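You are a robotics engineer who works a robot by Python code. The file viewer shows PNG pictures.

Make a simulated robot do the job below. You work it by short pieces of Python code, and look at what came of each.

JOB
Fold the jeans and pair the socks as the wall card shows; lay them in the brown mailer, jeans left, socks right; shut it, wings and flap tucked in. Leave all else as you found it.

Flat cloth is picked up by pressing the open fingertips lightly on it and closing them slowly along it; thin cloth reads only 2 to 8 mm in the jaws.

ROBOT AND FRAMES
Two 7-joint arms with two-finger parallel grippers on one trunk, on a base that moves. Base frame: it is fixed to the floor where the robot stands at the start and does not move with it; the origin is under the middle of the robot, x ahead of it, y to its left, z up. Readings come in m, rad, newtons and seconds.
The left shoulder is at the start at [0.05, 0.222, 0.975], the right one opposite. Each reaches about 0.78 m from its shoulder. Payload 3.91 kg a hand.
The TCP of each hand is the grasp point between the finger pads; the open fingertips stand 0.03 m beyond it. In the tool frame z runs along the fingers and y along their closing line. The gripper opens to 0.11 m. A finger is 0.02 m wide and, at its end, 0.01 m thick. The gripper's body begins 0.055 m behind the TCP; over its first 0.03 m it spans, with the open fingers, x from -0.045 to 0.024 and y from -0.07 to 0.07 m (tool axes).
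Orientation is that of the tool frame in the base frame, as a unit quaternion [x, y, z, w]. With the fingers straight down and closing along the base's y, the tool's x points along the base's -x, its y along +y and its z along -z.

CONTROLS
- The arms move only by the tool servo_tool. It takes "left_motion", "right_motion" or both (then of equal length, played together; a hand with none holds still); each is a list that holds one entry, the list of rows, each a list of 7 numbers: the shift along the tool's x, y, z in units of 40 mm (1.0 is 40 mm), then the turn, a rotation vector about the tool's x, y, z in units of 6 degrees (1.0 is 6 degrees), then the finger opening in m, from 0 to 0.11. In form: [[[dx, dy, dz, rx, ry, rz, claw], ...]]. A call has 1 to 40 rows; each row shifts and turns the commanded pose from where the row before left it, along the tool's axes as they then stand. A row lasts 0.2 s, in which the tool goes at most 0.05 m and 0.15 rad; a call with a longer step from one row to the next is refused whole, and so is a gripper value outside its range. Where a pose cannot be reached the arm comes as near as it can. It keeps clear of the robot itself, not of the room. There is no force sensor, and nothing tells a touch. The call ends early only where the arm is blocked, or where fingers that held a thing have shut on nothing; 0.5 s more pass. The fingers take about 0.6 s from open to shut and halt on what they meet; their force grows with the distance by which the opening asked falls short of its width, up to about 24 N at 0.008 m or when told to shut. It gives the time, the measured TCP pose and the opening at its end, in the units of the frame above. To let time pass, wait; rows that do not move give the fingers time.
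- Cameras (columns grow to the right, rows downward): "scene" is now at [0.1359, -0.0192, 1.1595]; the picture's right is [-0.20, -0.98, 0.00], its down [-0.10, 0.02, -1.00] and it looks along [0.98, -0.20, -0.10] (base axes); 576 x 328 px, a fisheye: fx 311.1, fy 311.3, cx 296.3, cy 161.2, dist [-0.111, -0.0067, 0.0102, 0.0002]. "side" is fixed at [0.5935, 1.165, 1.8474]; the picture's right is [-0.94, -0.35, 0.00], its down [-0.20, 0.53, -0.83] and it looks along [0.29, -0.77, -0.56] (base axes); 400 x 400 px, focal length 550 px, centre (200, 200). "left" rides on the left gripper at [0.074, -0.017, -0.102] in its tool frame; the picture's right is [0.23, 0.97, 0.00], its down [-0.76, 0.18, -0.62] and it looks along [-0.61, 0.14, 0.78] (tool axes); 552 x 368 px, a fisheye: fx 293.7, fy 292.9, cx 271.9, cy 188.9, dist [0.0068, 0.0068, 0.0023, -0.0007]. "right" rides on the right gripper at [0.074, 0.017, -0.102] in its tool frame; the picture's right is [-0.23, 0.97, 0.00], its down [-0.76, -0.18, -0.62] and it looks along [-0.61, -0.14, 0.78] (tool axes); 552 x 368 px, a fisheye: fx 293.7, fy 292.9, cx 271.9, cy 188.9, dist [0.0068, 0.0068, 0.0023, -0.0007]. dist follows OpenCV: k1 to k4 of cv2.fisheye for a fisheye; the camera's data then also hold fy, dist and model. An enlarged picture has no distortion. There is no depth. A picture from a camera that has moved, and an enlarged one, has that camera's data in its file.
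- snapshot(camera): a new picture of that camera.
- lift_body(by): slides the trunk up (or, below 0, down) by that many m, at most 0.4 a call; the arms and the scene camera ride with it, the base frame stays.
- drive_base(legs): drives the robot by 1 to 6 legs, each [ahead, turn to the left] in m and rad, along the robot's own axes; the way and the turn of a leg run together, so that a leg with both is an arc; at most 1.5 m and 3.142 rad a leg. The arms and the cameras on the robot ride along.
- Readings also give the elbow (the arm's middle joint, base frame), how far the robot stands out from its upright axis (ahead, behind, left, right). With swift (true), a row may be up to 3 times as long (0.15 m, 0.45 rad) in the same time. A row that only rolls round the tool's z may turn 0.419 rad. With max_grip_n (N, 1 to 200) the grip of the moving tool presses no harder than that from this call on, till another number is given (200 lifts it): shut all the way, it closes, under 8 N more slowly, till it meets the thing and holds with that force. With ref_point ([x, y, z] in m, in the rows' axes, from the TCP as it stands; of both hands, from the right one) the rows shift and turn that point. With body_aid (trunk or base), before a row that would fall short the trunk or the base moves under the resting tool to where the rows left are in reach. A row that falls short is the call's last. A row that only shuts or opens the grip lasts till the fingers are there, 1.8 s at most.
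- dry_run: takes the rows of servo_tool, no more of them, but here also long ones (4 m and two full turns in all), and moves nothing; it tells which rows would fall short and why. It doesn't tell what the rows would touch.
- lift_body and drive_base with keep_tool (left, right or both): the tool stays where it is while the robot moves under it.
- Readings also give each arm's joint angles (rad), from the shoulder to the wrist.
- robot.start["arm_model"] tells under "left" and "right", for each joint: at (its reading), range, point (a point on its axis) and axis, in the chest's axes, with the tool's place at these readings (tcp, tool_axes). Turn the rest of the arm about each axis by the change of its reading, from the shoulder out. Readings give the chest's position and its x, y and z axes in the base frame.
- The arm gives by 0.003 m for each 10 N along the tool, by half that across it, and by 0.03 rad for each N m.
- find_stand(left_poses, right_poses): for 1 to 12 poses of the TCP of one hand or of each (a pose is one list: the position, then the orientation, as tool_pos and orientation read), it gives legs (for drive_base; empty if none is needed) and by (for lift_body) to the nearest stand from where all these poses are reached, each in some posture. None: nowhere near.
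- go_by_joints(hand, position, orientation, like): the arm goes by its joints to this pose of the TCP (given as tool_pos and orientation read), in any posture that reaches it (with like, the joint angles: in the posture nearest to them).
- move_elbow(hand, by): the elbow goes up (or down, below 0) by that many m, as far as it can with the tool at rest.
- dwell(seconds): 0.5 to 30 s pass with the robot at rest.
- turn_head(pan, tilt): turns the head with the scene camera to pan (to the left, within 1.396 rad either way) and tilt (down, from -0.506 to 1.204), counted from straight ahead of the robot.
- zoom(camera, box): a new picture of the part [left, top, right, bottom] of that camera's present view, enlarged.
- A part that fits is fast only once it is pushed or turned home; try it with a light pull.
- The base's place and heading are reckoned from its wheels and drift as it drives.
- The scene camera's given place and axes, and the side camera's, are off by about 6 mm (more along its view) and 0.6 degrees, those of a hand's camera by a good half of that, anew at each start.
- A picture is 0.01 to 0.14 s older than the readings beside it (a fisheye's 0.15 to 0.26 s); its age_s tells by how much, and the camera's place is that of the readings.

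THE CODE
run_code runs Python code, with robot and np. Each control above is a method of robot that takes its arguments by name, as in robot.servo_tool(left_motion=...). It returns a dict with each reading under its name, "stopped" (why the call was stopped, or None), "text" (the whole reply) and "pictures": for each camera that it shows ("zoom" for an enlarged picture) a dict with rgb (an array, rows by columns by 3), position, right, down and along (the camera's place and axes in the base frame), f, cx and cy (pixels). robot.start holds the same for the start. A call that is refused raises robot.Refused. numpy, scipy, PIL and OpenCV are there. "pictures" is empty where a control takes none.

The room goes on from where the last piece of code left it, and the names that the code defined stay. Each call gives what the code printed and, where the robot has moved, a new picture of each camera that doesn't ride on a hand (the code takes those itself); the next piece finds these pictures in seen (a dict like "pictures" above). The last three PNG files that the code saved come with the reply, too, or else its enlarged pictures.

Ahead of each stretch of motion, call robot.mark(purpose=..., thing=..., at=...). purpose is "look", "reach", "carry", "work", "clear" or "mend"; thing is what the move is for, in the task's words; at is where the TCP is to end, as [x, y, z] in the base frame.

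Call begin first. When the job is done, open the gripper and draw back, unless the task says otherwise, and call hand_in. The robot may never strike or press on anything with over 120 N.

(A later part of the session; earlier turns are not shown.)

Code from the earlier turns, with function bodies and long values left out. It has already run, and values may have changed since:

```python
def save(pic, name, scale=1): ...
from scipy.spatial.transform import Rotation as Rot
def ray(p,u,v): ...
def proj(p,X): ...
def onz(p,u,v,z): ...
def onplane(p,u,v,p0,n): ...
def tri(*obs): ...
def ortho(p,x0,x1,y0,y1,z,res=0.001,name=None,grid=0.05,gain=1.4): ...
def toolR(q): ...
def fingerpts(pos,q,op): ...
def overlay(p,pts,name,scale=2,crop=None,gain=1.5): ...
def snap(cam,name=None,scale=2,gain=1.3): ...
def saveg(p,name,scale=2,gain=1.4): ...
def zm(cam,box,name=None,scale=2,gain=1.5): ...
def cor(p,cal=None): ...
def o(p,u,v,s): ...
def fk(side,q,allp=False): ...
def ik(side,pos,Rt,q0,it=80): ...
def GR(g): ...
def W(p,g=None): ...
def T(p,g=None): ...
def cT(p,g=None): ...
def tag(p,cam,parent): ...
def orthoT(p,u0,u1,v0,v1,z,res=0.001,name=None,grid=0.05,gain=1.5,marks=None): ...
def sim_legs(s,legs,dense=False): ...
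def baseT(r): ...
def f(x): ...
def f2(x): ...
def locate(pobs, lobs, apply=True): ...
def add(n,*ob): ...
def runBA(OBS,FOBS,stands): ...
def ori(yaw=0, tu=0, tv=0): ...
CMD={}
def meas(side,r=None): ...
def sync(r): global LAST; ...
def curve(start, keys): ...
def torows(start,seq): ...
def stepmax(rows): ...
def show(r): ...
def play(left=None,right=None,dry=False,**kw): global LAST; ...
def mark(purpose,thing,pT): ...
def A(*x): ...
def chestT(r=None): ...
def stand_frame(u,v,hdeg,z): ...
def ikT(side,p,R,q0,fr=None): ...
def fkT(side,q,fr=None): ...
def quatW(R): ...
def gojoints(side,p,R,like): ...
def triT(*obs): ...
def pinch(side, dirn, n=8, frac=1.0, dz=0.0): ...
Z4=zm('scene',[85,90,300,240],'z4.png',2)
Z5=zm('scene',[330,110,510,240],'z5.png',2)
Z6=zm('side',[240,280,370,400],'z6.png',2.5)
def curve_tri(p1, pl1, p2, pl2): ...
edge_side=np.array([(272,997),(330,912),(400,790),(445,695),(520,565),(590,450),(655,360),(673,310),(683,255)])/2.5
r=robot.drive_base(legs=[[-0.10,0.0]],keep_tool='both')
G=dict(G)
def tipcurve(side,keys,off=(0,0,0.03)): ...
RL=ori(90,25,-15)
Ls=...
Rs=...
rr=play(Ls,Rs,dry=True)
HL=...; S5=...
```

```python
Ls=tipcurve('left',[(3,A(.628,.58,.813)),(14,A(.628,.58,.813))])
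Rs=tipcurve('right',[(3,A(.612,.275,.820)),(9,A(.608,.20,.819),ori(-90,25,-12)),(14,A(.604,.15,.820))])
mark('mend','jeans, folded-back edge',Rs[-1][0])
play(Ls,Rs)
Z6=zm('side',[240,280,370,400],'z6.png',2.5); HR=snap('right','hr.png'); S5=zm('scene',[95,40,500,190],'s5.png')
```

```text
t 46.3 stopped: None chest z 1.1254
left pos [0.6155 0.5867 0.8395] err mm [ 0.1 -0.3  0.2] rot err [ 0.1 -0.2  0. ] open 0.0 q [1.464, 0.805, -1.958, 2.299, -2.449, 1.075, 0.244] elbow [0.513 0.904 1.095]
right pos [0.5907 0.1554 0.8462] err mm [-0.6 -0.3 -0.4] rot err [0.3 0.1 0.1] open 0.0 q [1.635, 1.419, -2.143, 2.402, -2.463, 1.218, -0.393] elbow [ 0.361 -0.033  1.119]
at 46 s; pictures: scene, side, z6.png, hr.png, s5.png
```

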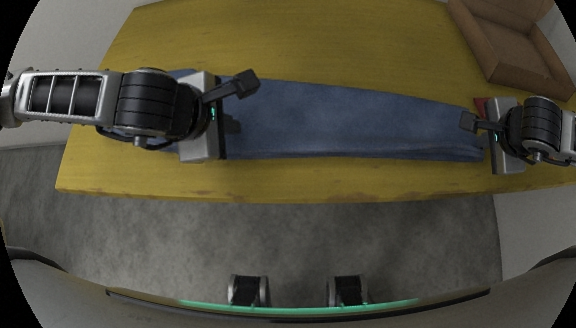

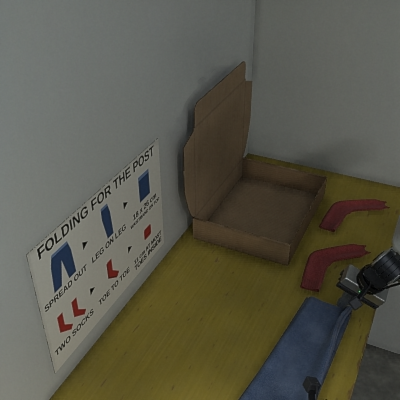

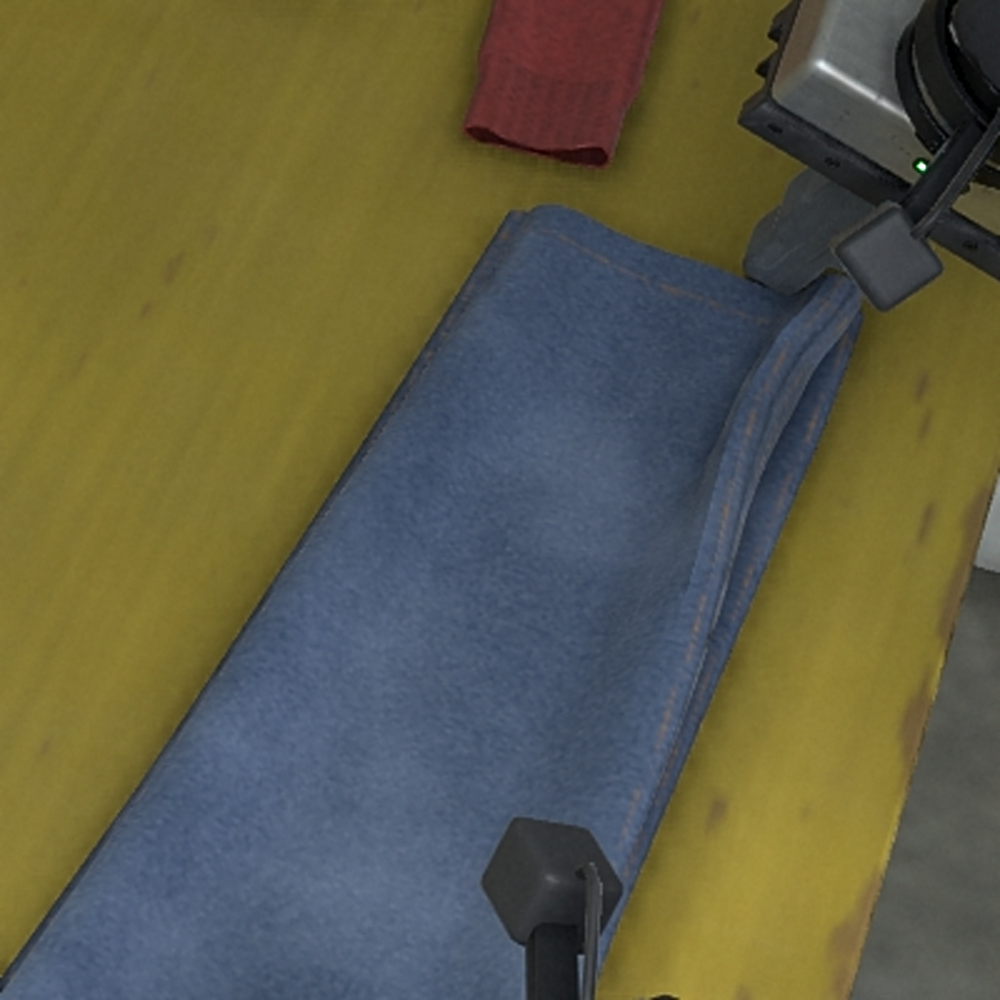

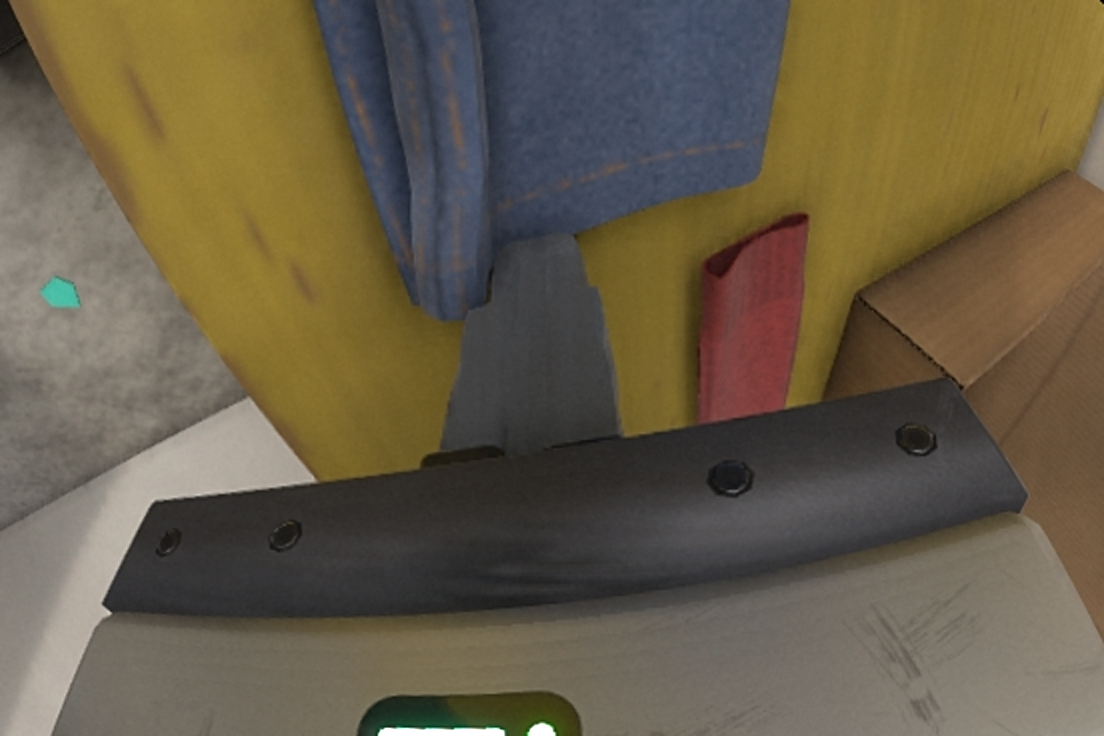

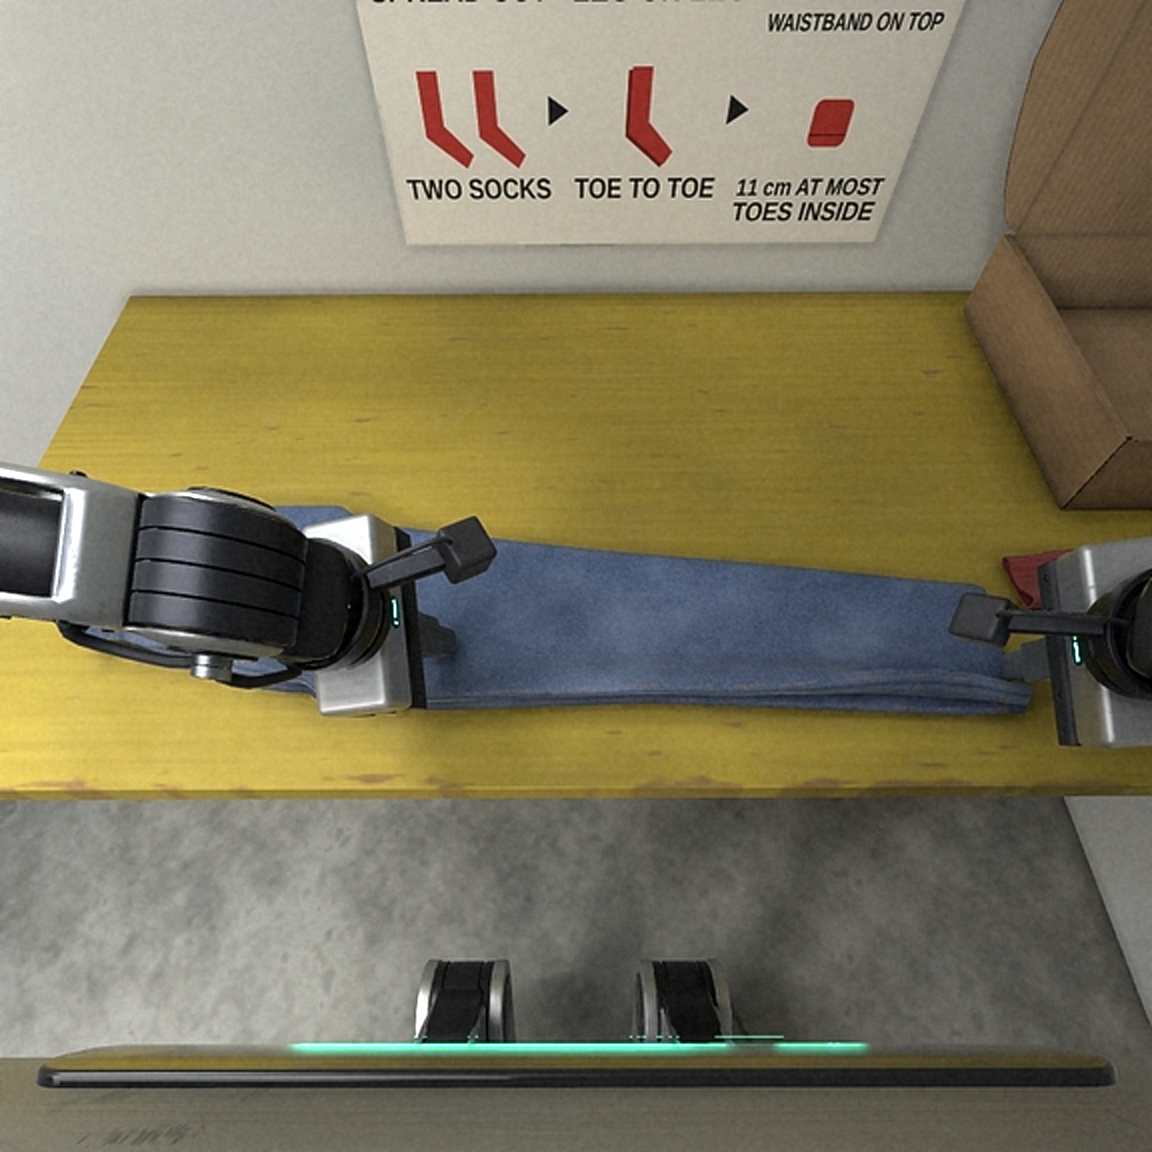

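```python
Rs=tipcurve('right',[(3,A(.603,.178,.820)),(7,A(.583,.185,.811),ori(-90,15,-5)),(8,A(.582,.185,.812)),(12,A(.605,.175,.86),None,0.0),(24,A(.635,.161,.84),ori(0,0,7),.042)])
Ls=tipcurve('left',[(7,A(.628,.58,.813),RL),(11,A(.64,.61,.87),None,0.0),(19,A(.695,.82,.885)),(24,A(.705,.85,.865),ori(0,0,-7),.046)])
rr=play(Ls,Rs,dry=True)
if 'every row' in rr['text']:
    mark('reach','jeans, hems',Rs[-1][0])
    play(Ls,Rs)
    S5=snap('scene'); orthoT(S5,0.45,1.0,0.0,1.0,0.812,res=0.0008,name='o1.png'); HL=snap('left','hl.png'); HR=snap('right','hr.png')
```

```text
{'left_motion': (np.float64(0.0352), np.float64(0.146)), 'right_motion': (np.float64(0.0184), np.float64(0.138))}
every row is in reach
t 51.5 stopped: None chest z 1.125
left pos [0.7051 0.8538 0.8948] err mm [0.1 0.1 0. ] rot err [ 0.3  0.  -0.2] open 0.0459 q [1.778, 1.129, -1.99, 1.55, -1.361, 1.3, -2.784] elbow [0.438 0.964 1.147]
right pos [0.6353 0.1571 0.8695] err mm [ 0.3 -0.3 -0.3] rot err [ 0.2 -0.2  0.1] open 0.0422 q [1.754, 1.271, -2.014, 1.932, -1.511, 1.225, -2.517] elbow [ 0.404 -0.02   1.136]
at 52 s; pictures: scene, side, o1.png, hl.png, hr.png
```

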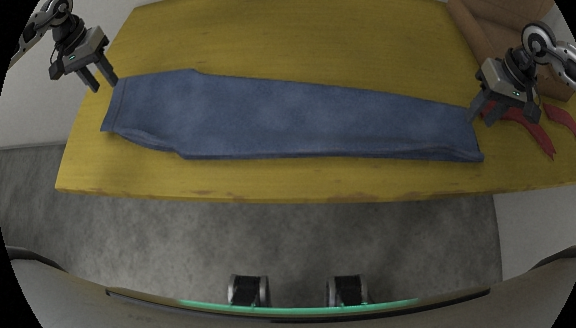

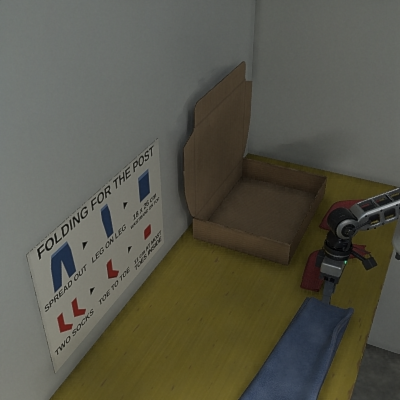

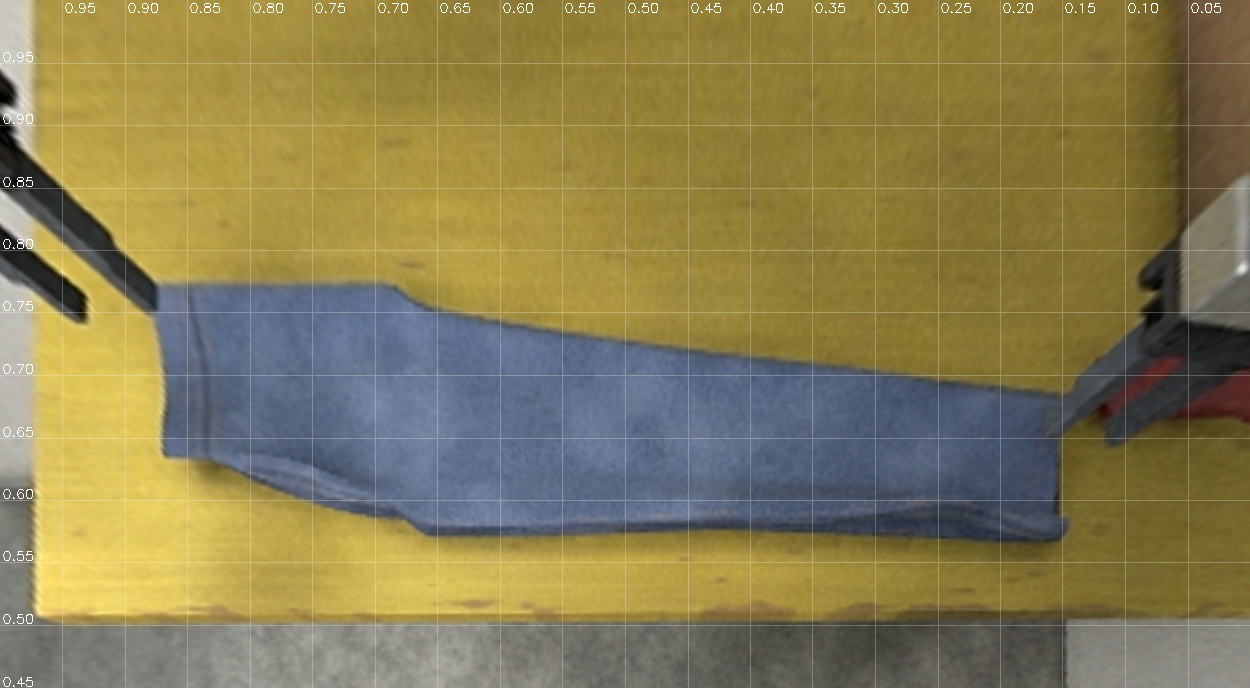

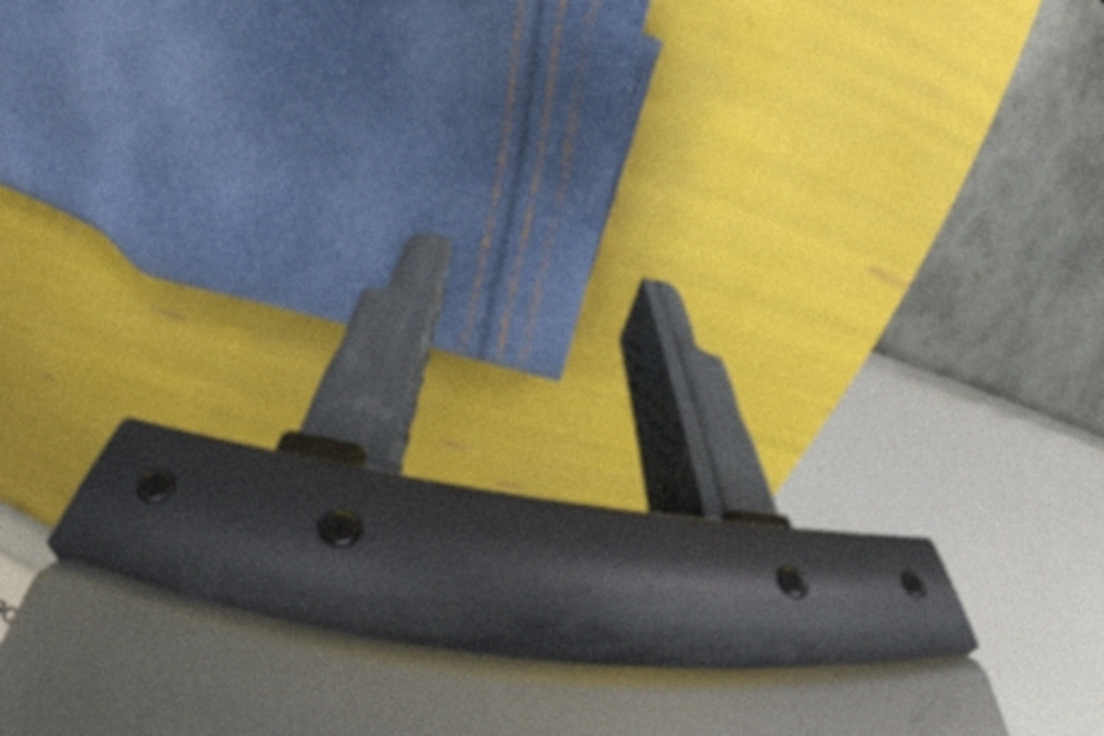

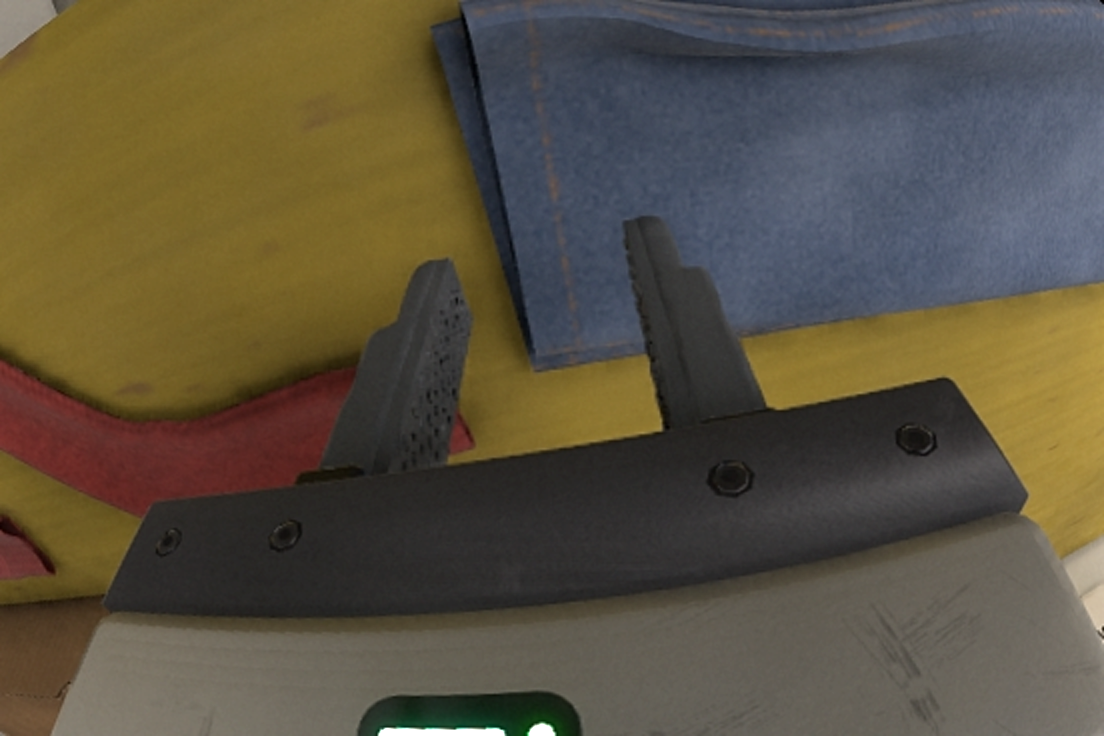

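```python
def pz(p,u,v,z,s=2): return onz(cT(p),u/s,v/s,z)
print('hem up',pz(HR,512,230,.809),pz(HR,534,370,.815),'low',pz(HR,495,230,.803))
print('waist',pz(HL,610,210,.812),pz(HL,660,42,.825),pz(HL,560,379,.83))
def pinch2(side,dirv,R0_,R1_,n=7):
    # the finger on the +dirv side of the closing line stays put while the hand tips from R0_ to R1_
    p,R,op=CMD[side]; s=np.sign(R.apply([0,1,0])@np.array(dirv,float))
    anchor=p+R.apply([0,s*op/2,0.03]); seq=[]
    ops=list(np.linspace(op,0.013,n+1)[1:])+[0.0]
    for i,o_ in enumerate(ops):
        a=min(1,(i+1)/n); Q=Rot.from_rotvec((R1_*R0_.inv()).as_rotvec()*a)*R0_
        seq.append((anchor-Q.apply([0,s*max(o_,0.010)/2,0.03]),Q,float(o_)))
    return seq+[seq[-1]]*2
Rs=tipcurve('right',[(6,A(.637,.164,.8025))])
play(right=Rs)
HR=snap('right','hr.png')
```

```text
hem up [0.6343 0.1545 0.809 ] [0.6828 0.1489 0.815 ] low [0.6353 0.1491 0.803 ]
waist [0.6995 0.8662 0.812 ] [0.6418 0.8646 0.825 ] [0.7582 0.8655 0.83  ]
t 53.2 stopped: None chest z 1.127
left pos [0.705  0.8539 0.895 ] err mm [-0.   0.2  0.2] rot err [ 0.2  0.  -0.2] open 0.0459 q [1.775, 1.129, -1.991, 1.55, -1.363, 1.295, -2.782] elbow [0.438 0.964 1.148]
right pos [0.637  0.1599 0.8336] err mm [ 0.  -0.4  1.3] rot err [ 0.  -0.2  0.1] open 0.0418 q [1.688, 1.223, -2.07, 1.892, -1.553, 1.11, -2.508] elbow [ 0.416 -0.015  1.131]
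at 53 s; pictures: scene, side, hr.png
```

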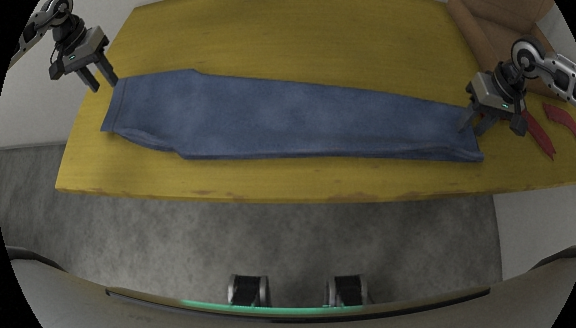

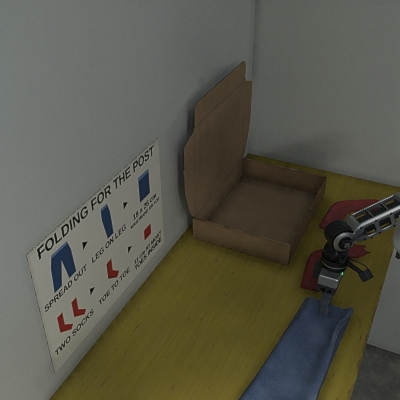

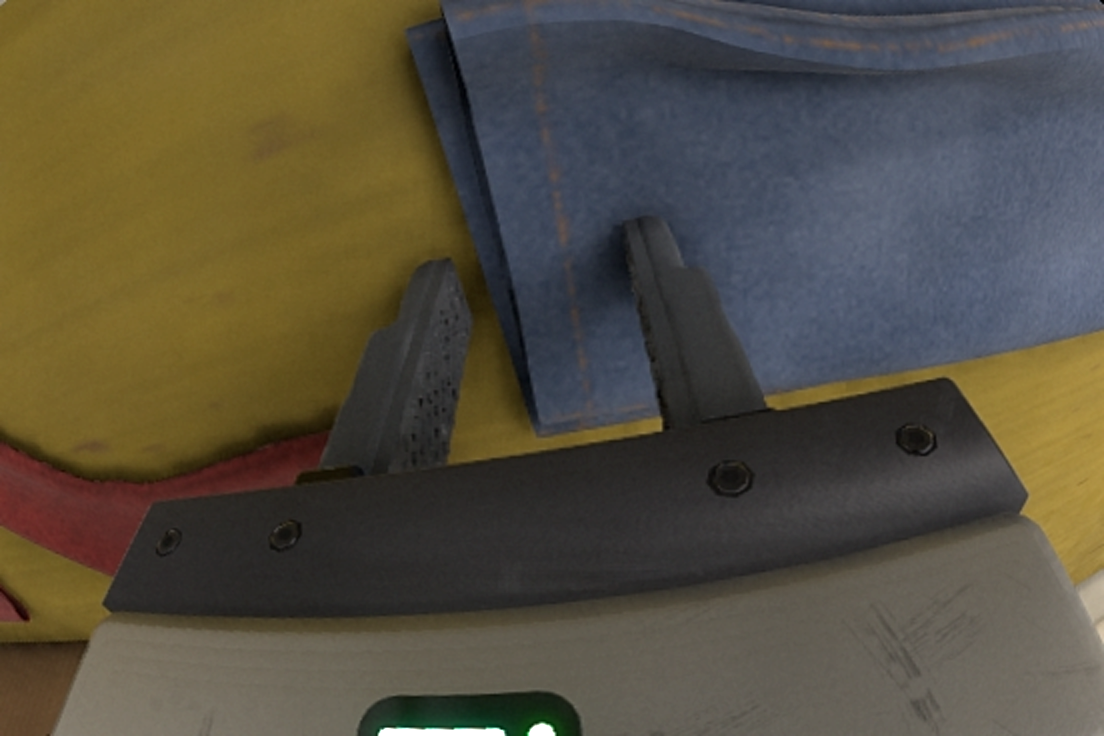

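```python
mark('work','jeans, hems',A(.637,.175,.832))
play(right=pinch2('right',[0,1,0],ori(0,0,7),ori(0,0,13)))
HR=snap('right','hr.png'); Z6=zm('side',[280,260,370,350],'z6.png',2)
```

```text
t 55.2 stopped: None chest z 1.1268
left pos [0.7048 0.8538 0.8949] err mm [-0.2  0.1  0.1] rot err [ 0.2  0.  -0.2] open 0.0459 q [1.775, 1.129, -1.991, 1.55, -1.363, 1.295, -2.782] elbow [0.438 0.964 1.148]
right pos [0.6373 0.1733 0.8355] err mm [0.3 0.1 2.3] rot err [ 0.2 -0.3  0.3] open 0.0067 q [1.658, 1.239, -2.04, 1.88, -1.457, 1.058, -2.58] elbow [ 0.413 -0.018  1.128]
at 55 s; pictures: scene, side, hr.png, z6.png
```

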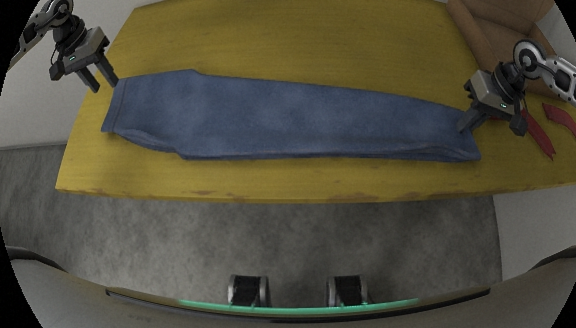

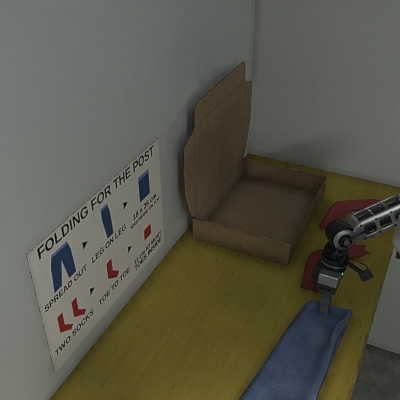

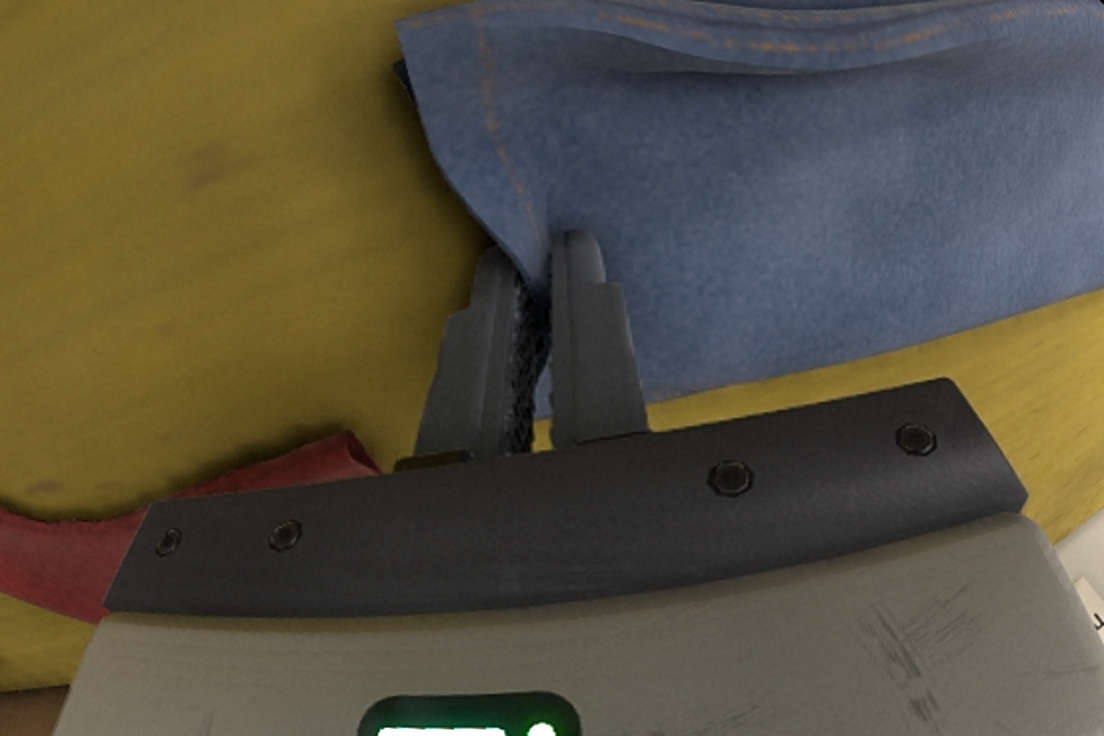

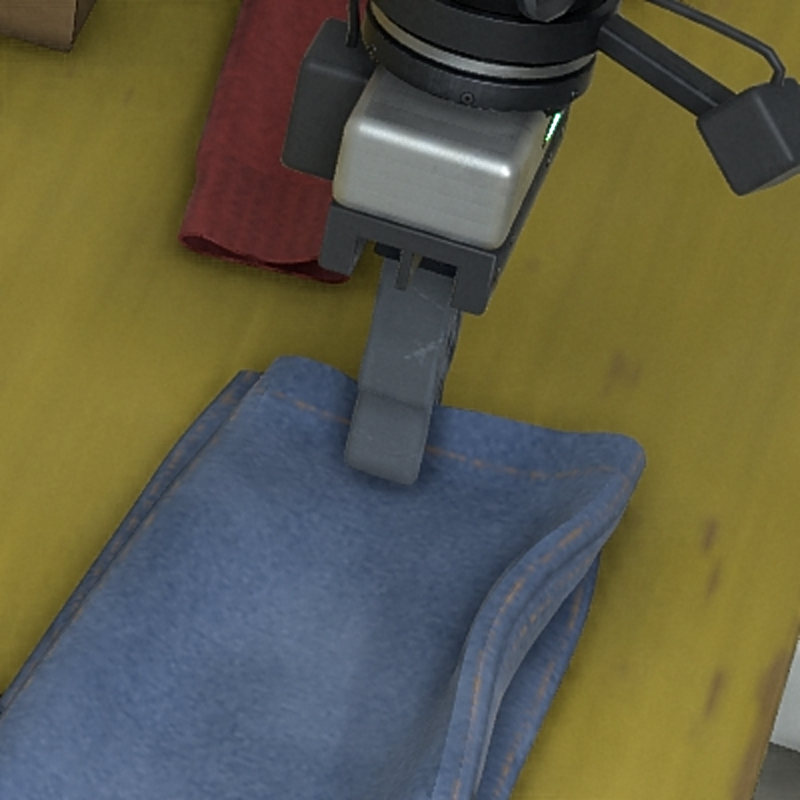

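```python
mark('work','jeans, fold the hems in',A(.645,.51,.85))
Rs=tipcurve('right',[(7,A(.637,.215,.865),ori(0,0,20))])
play(right=Rs)
HR=snap('right','hr.png'); Z6=zm('scene',[380,50,520,190],'z6.png',2)
```

```text
t 57.1 stopped: None chest z 1.1267
left pos [0.705  0.8537 0.895 ] err mm [-0.   0.   0.2] rot err [ 0.2  0.  -0.2] open 0.0459 q [1.775, 1.129, -1.991, 1.55, -1.363, 1.295, -2.782] elbow [0.438 0.964 1.148]
right pos [0.6371 0.2045 0.893 ] err mm [ 0.1 -0.2 -0.2] rot err [-0.1 -0.1  0.1] open 0.0059 q [1.724, 1.267, -1.939, 1.943, -1.312, 1.141, -2.566] elbow [ 0.405 -0.02   1.136]
at 58 s; pictures: scene, side, hr.png, z6.png
```

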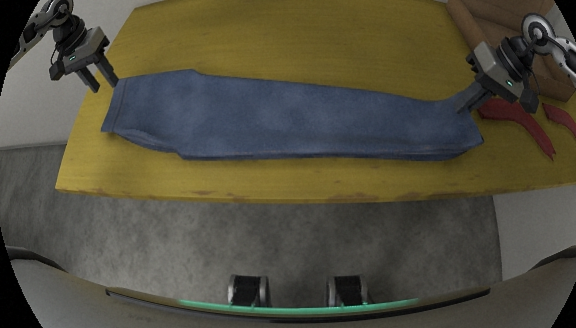

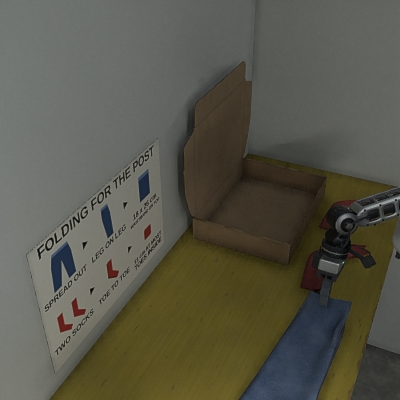

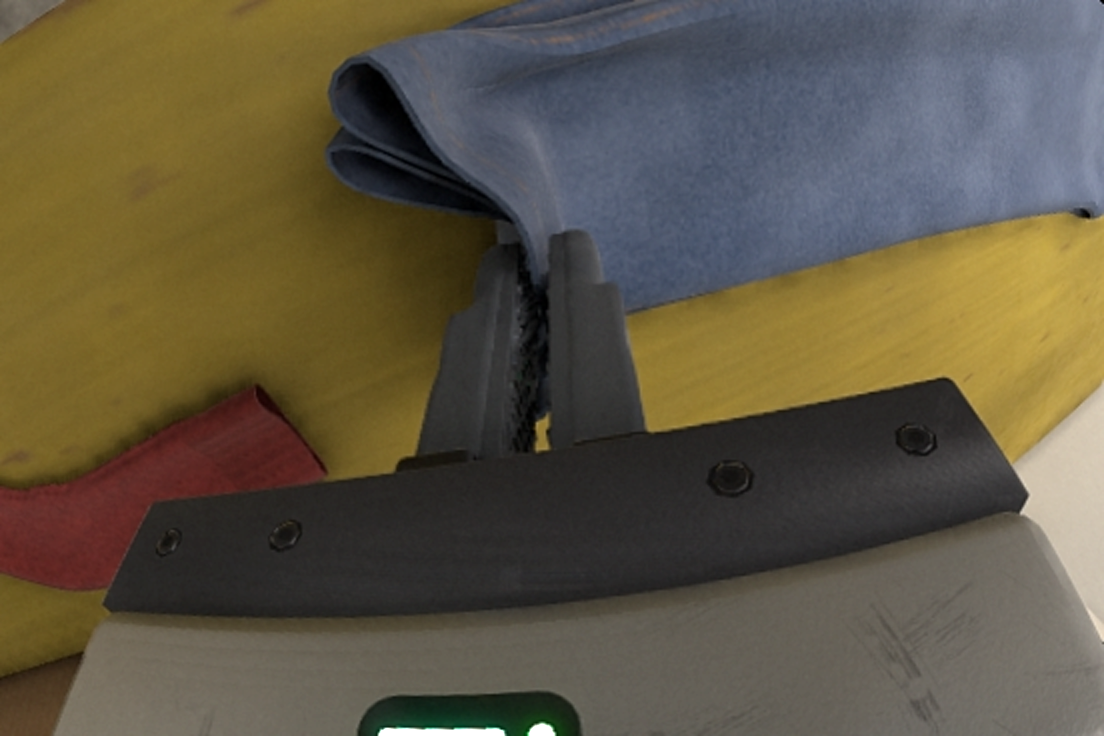

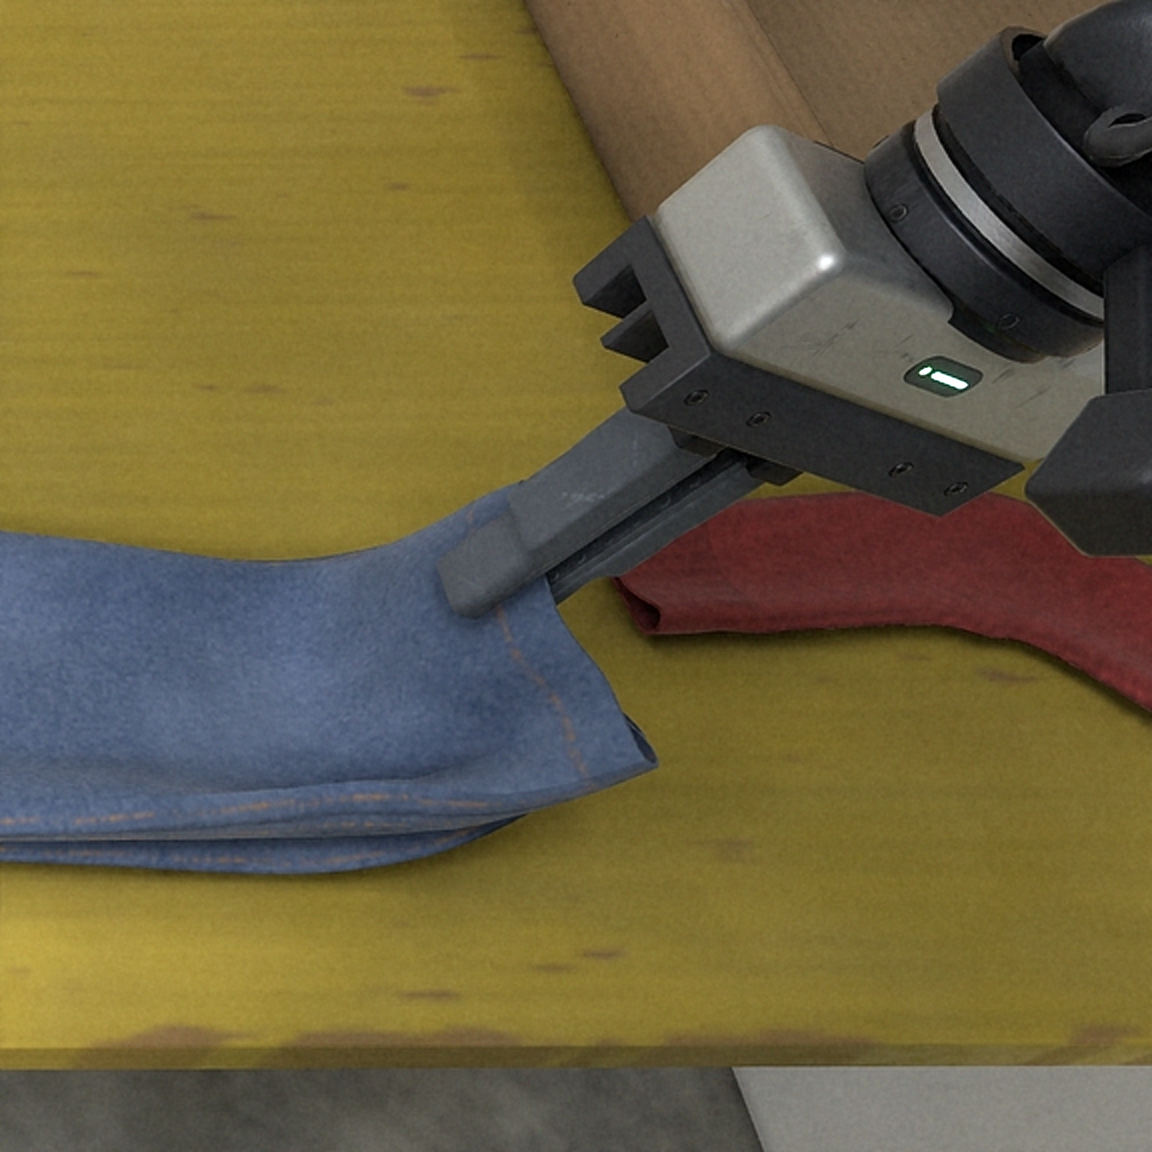

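```python
Rs=tipcurve('right',[(4,A(.638,.265,.908),ori(0,0,15)),(8,A(.640,.34,.930),ori(0,0,-3)),(12,A(.642,.415,.912),ori(0,0,-22)),(16,A(.644,.468,.868),ori(0,0,-38)),(20,A(.645,.488,.828),ori(0,0,-45))])
rr=play(right=Rs,dry=True)
if 'every row' in rr['text']:
    play(right=Rs)
    HR=snap('right','hr.png'); Z6=zm('scene',[220,40,420,190],'z6.png',2); orthoT(Z6,0.5,0.85,0.2,0.75,0.815,res=0.0005,name='o1.png')
```

```text
{'right_motion': (np.float64(0.0233), np.float64(0.092))}
every row is in reach
t 62.1 stopped: None chest z 1.1252
left pos [0.7052 0.8537 0.8943] err mm [ 0.2  0.  -0.5] rot err [ 0.3  0.  -0.2] open 0.0459 q [1.787, 1.127, -2.002, 1.552, -1.358, 1.295, -2.782] elbow [0.438 0.964 1.148]
right pos [0.6448 0.5094 0.8485] err mm [-0.2  0.2 -0.7] rot err [-0.2  0.1  0.1] open 0.0059 q [1.515, -0.412, -2.1, 0.956, -1.489, 1.899, -1.806] elbow [0.562 0.394 1.1  ]
at 62 s; pictures: scene, side, hr.png, z6.png, o1.png
```

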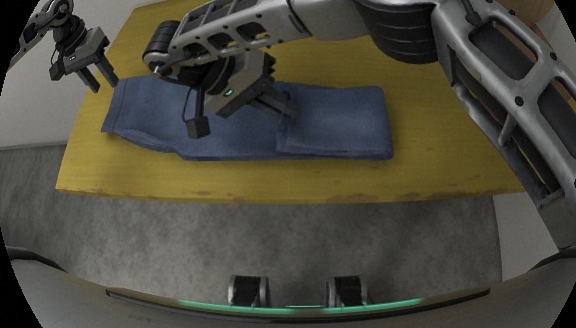

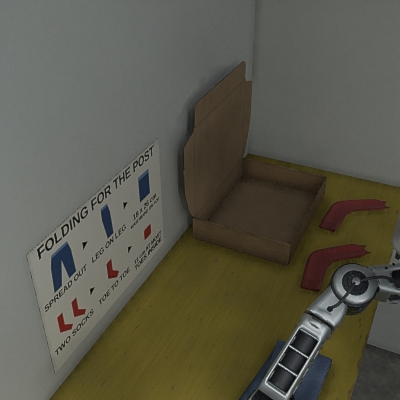

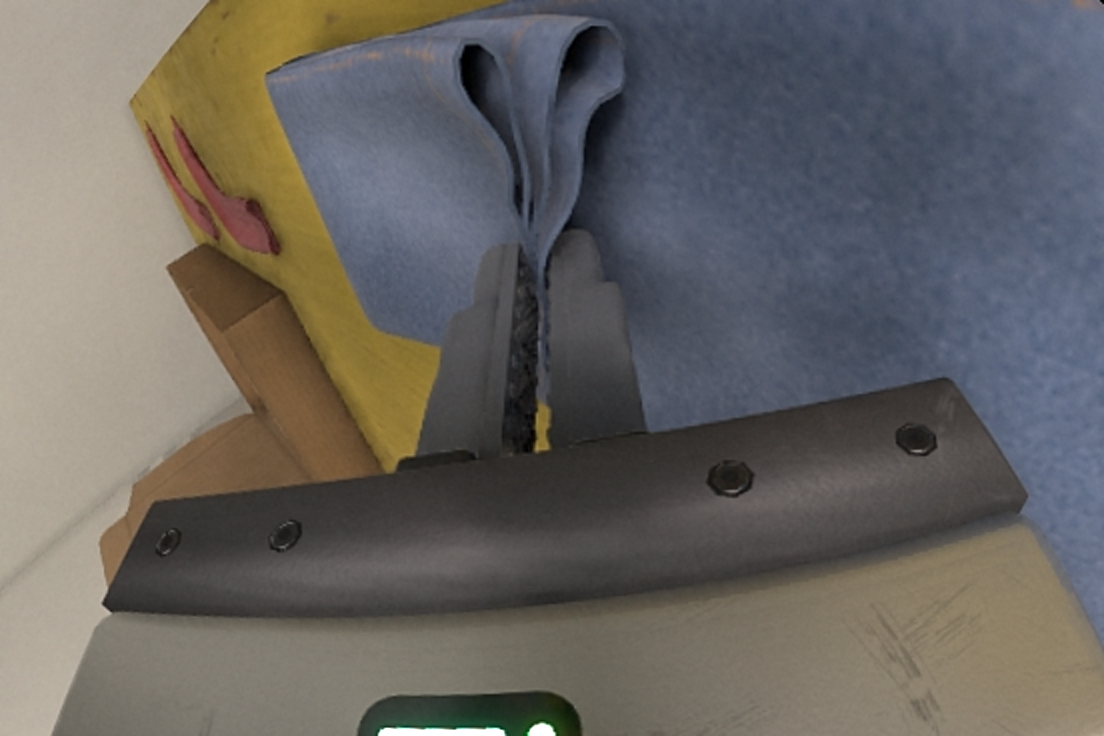

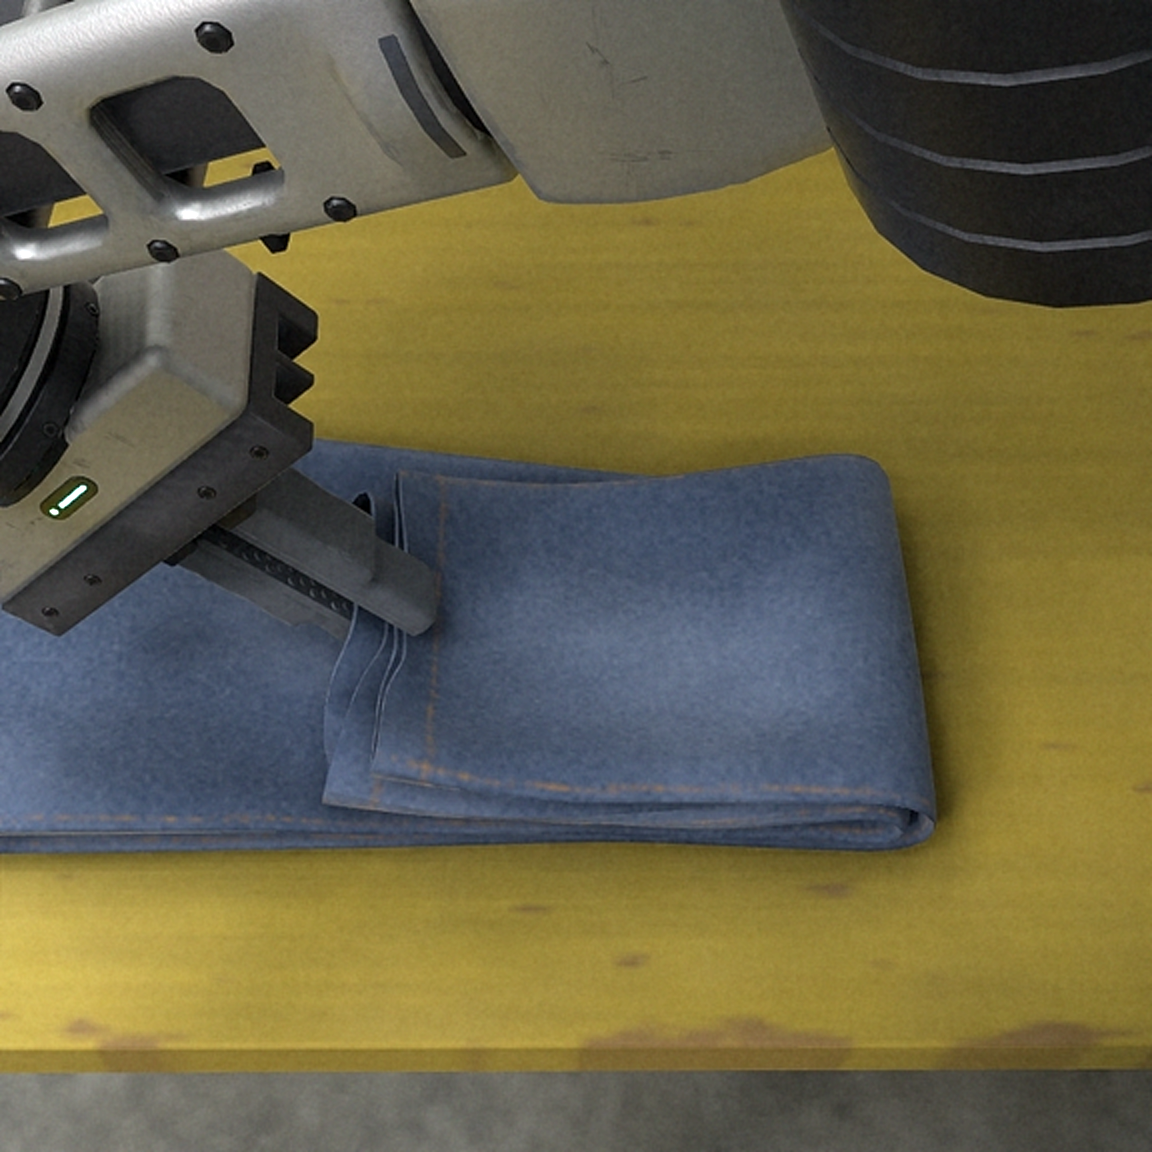

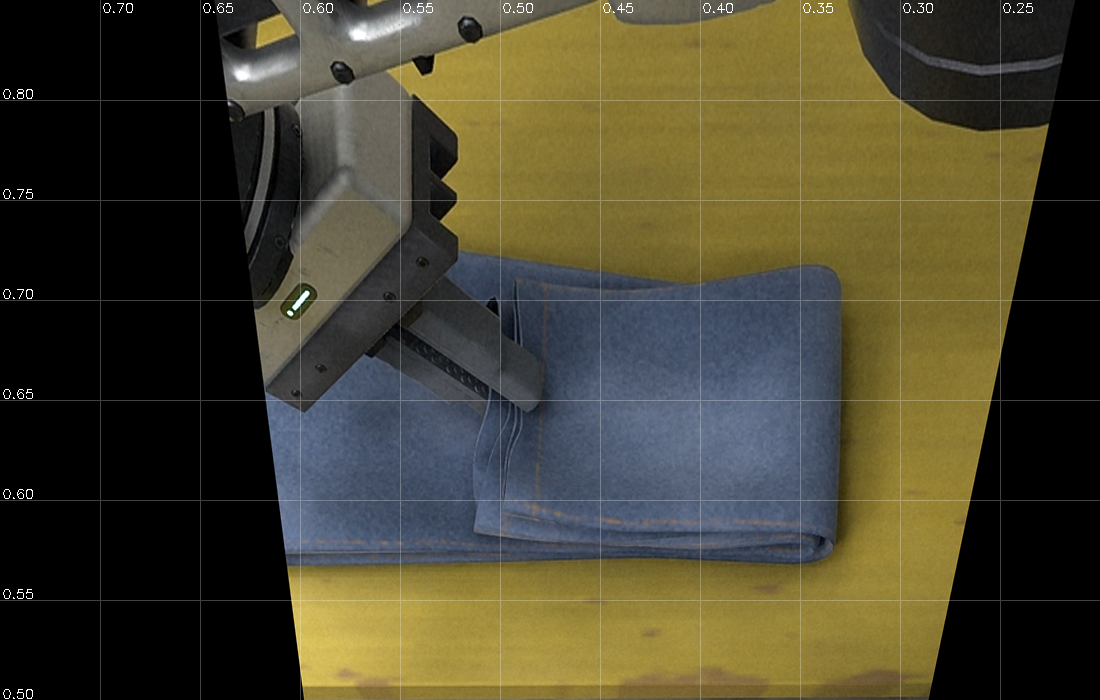

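```python
Rs=tipcurve('right',[(5,A(.645,.519,.827),ori(0,0,-40),0.0),(6,None,None,.014),(8,A(.645,.513,.833),ori(0,0,-40),.028),(12,A(.645,.545,.862),ori(0,0,-33),.035),(17,A(.645,.49,.93)),(27,A(.645,.20,.92),ori(0,0,15),.06)])
Ls=tipcurve('left',[(18,A(.705,.85,.865),None,.046),(27,A(.703,.853,.8025),ori(0,0,-7),.044)])
rr=play(Ls,Rs,dry=True)
if 'every row' in rr['text']:
    mark('clear','jeans, hems',Rs[-1][0])
    play(Ls,Rs)
    HL=snap('left','hl.png'); Z6=zm('scene',[80,40,420,190],'z6.png',2); orthoT(Z6,0.5,0.85,0.25,0.95,0.815,res=0.0006,name='o1.png')
```

```text
{'left_motion': (np.float64(0.0104), np.float64(0.0)), 'right_motion': (np.float64(0.042), np.float64(0.076))}
every row is in reach
t 68.0 stopped: None chest z 1.1246
left pos [0.7035 0.856  0.8344] err mm [ 0.5 -0.7  2.1] rot err [-0.1  0.  -0.2] open 0.0433 q [1.674, 1.093, -2.059, 1.497, -1.361, 1.136, -2.822] elbow [0.448 0.959 1.131]
right pos [0.6439 0.1927 0.9487] err mm [-1.1  0.5 -0.3] rot err [ 0.1 -0.2 -0.2] open 0.0607 q [1.628, 1.271, -1.613, 1.941, -1.347, 1.408, -2.484] elbow [ 0.405 -0.02   1.13 ]
at 68 s; pictures: scene, side, hl.png, z6.png, o1.png
```

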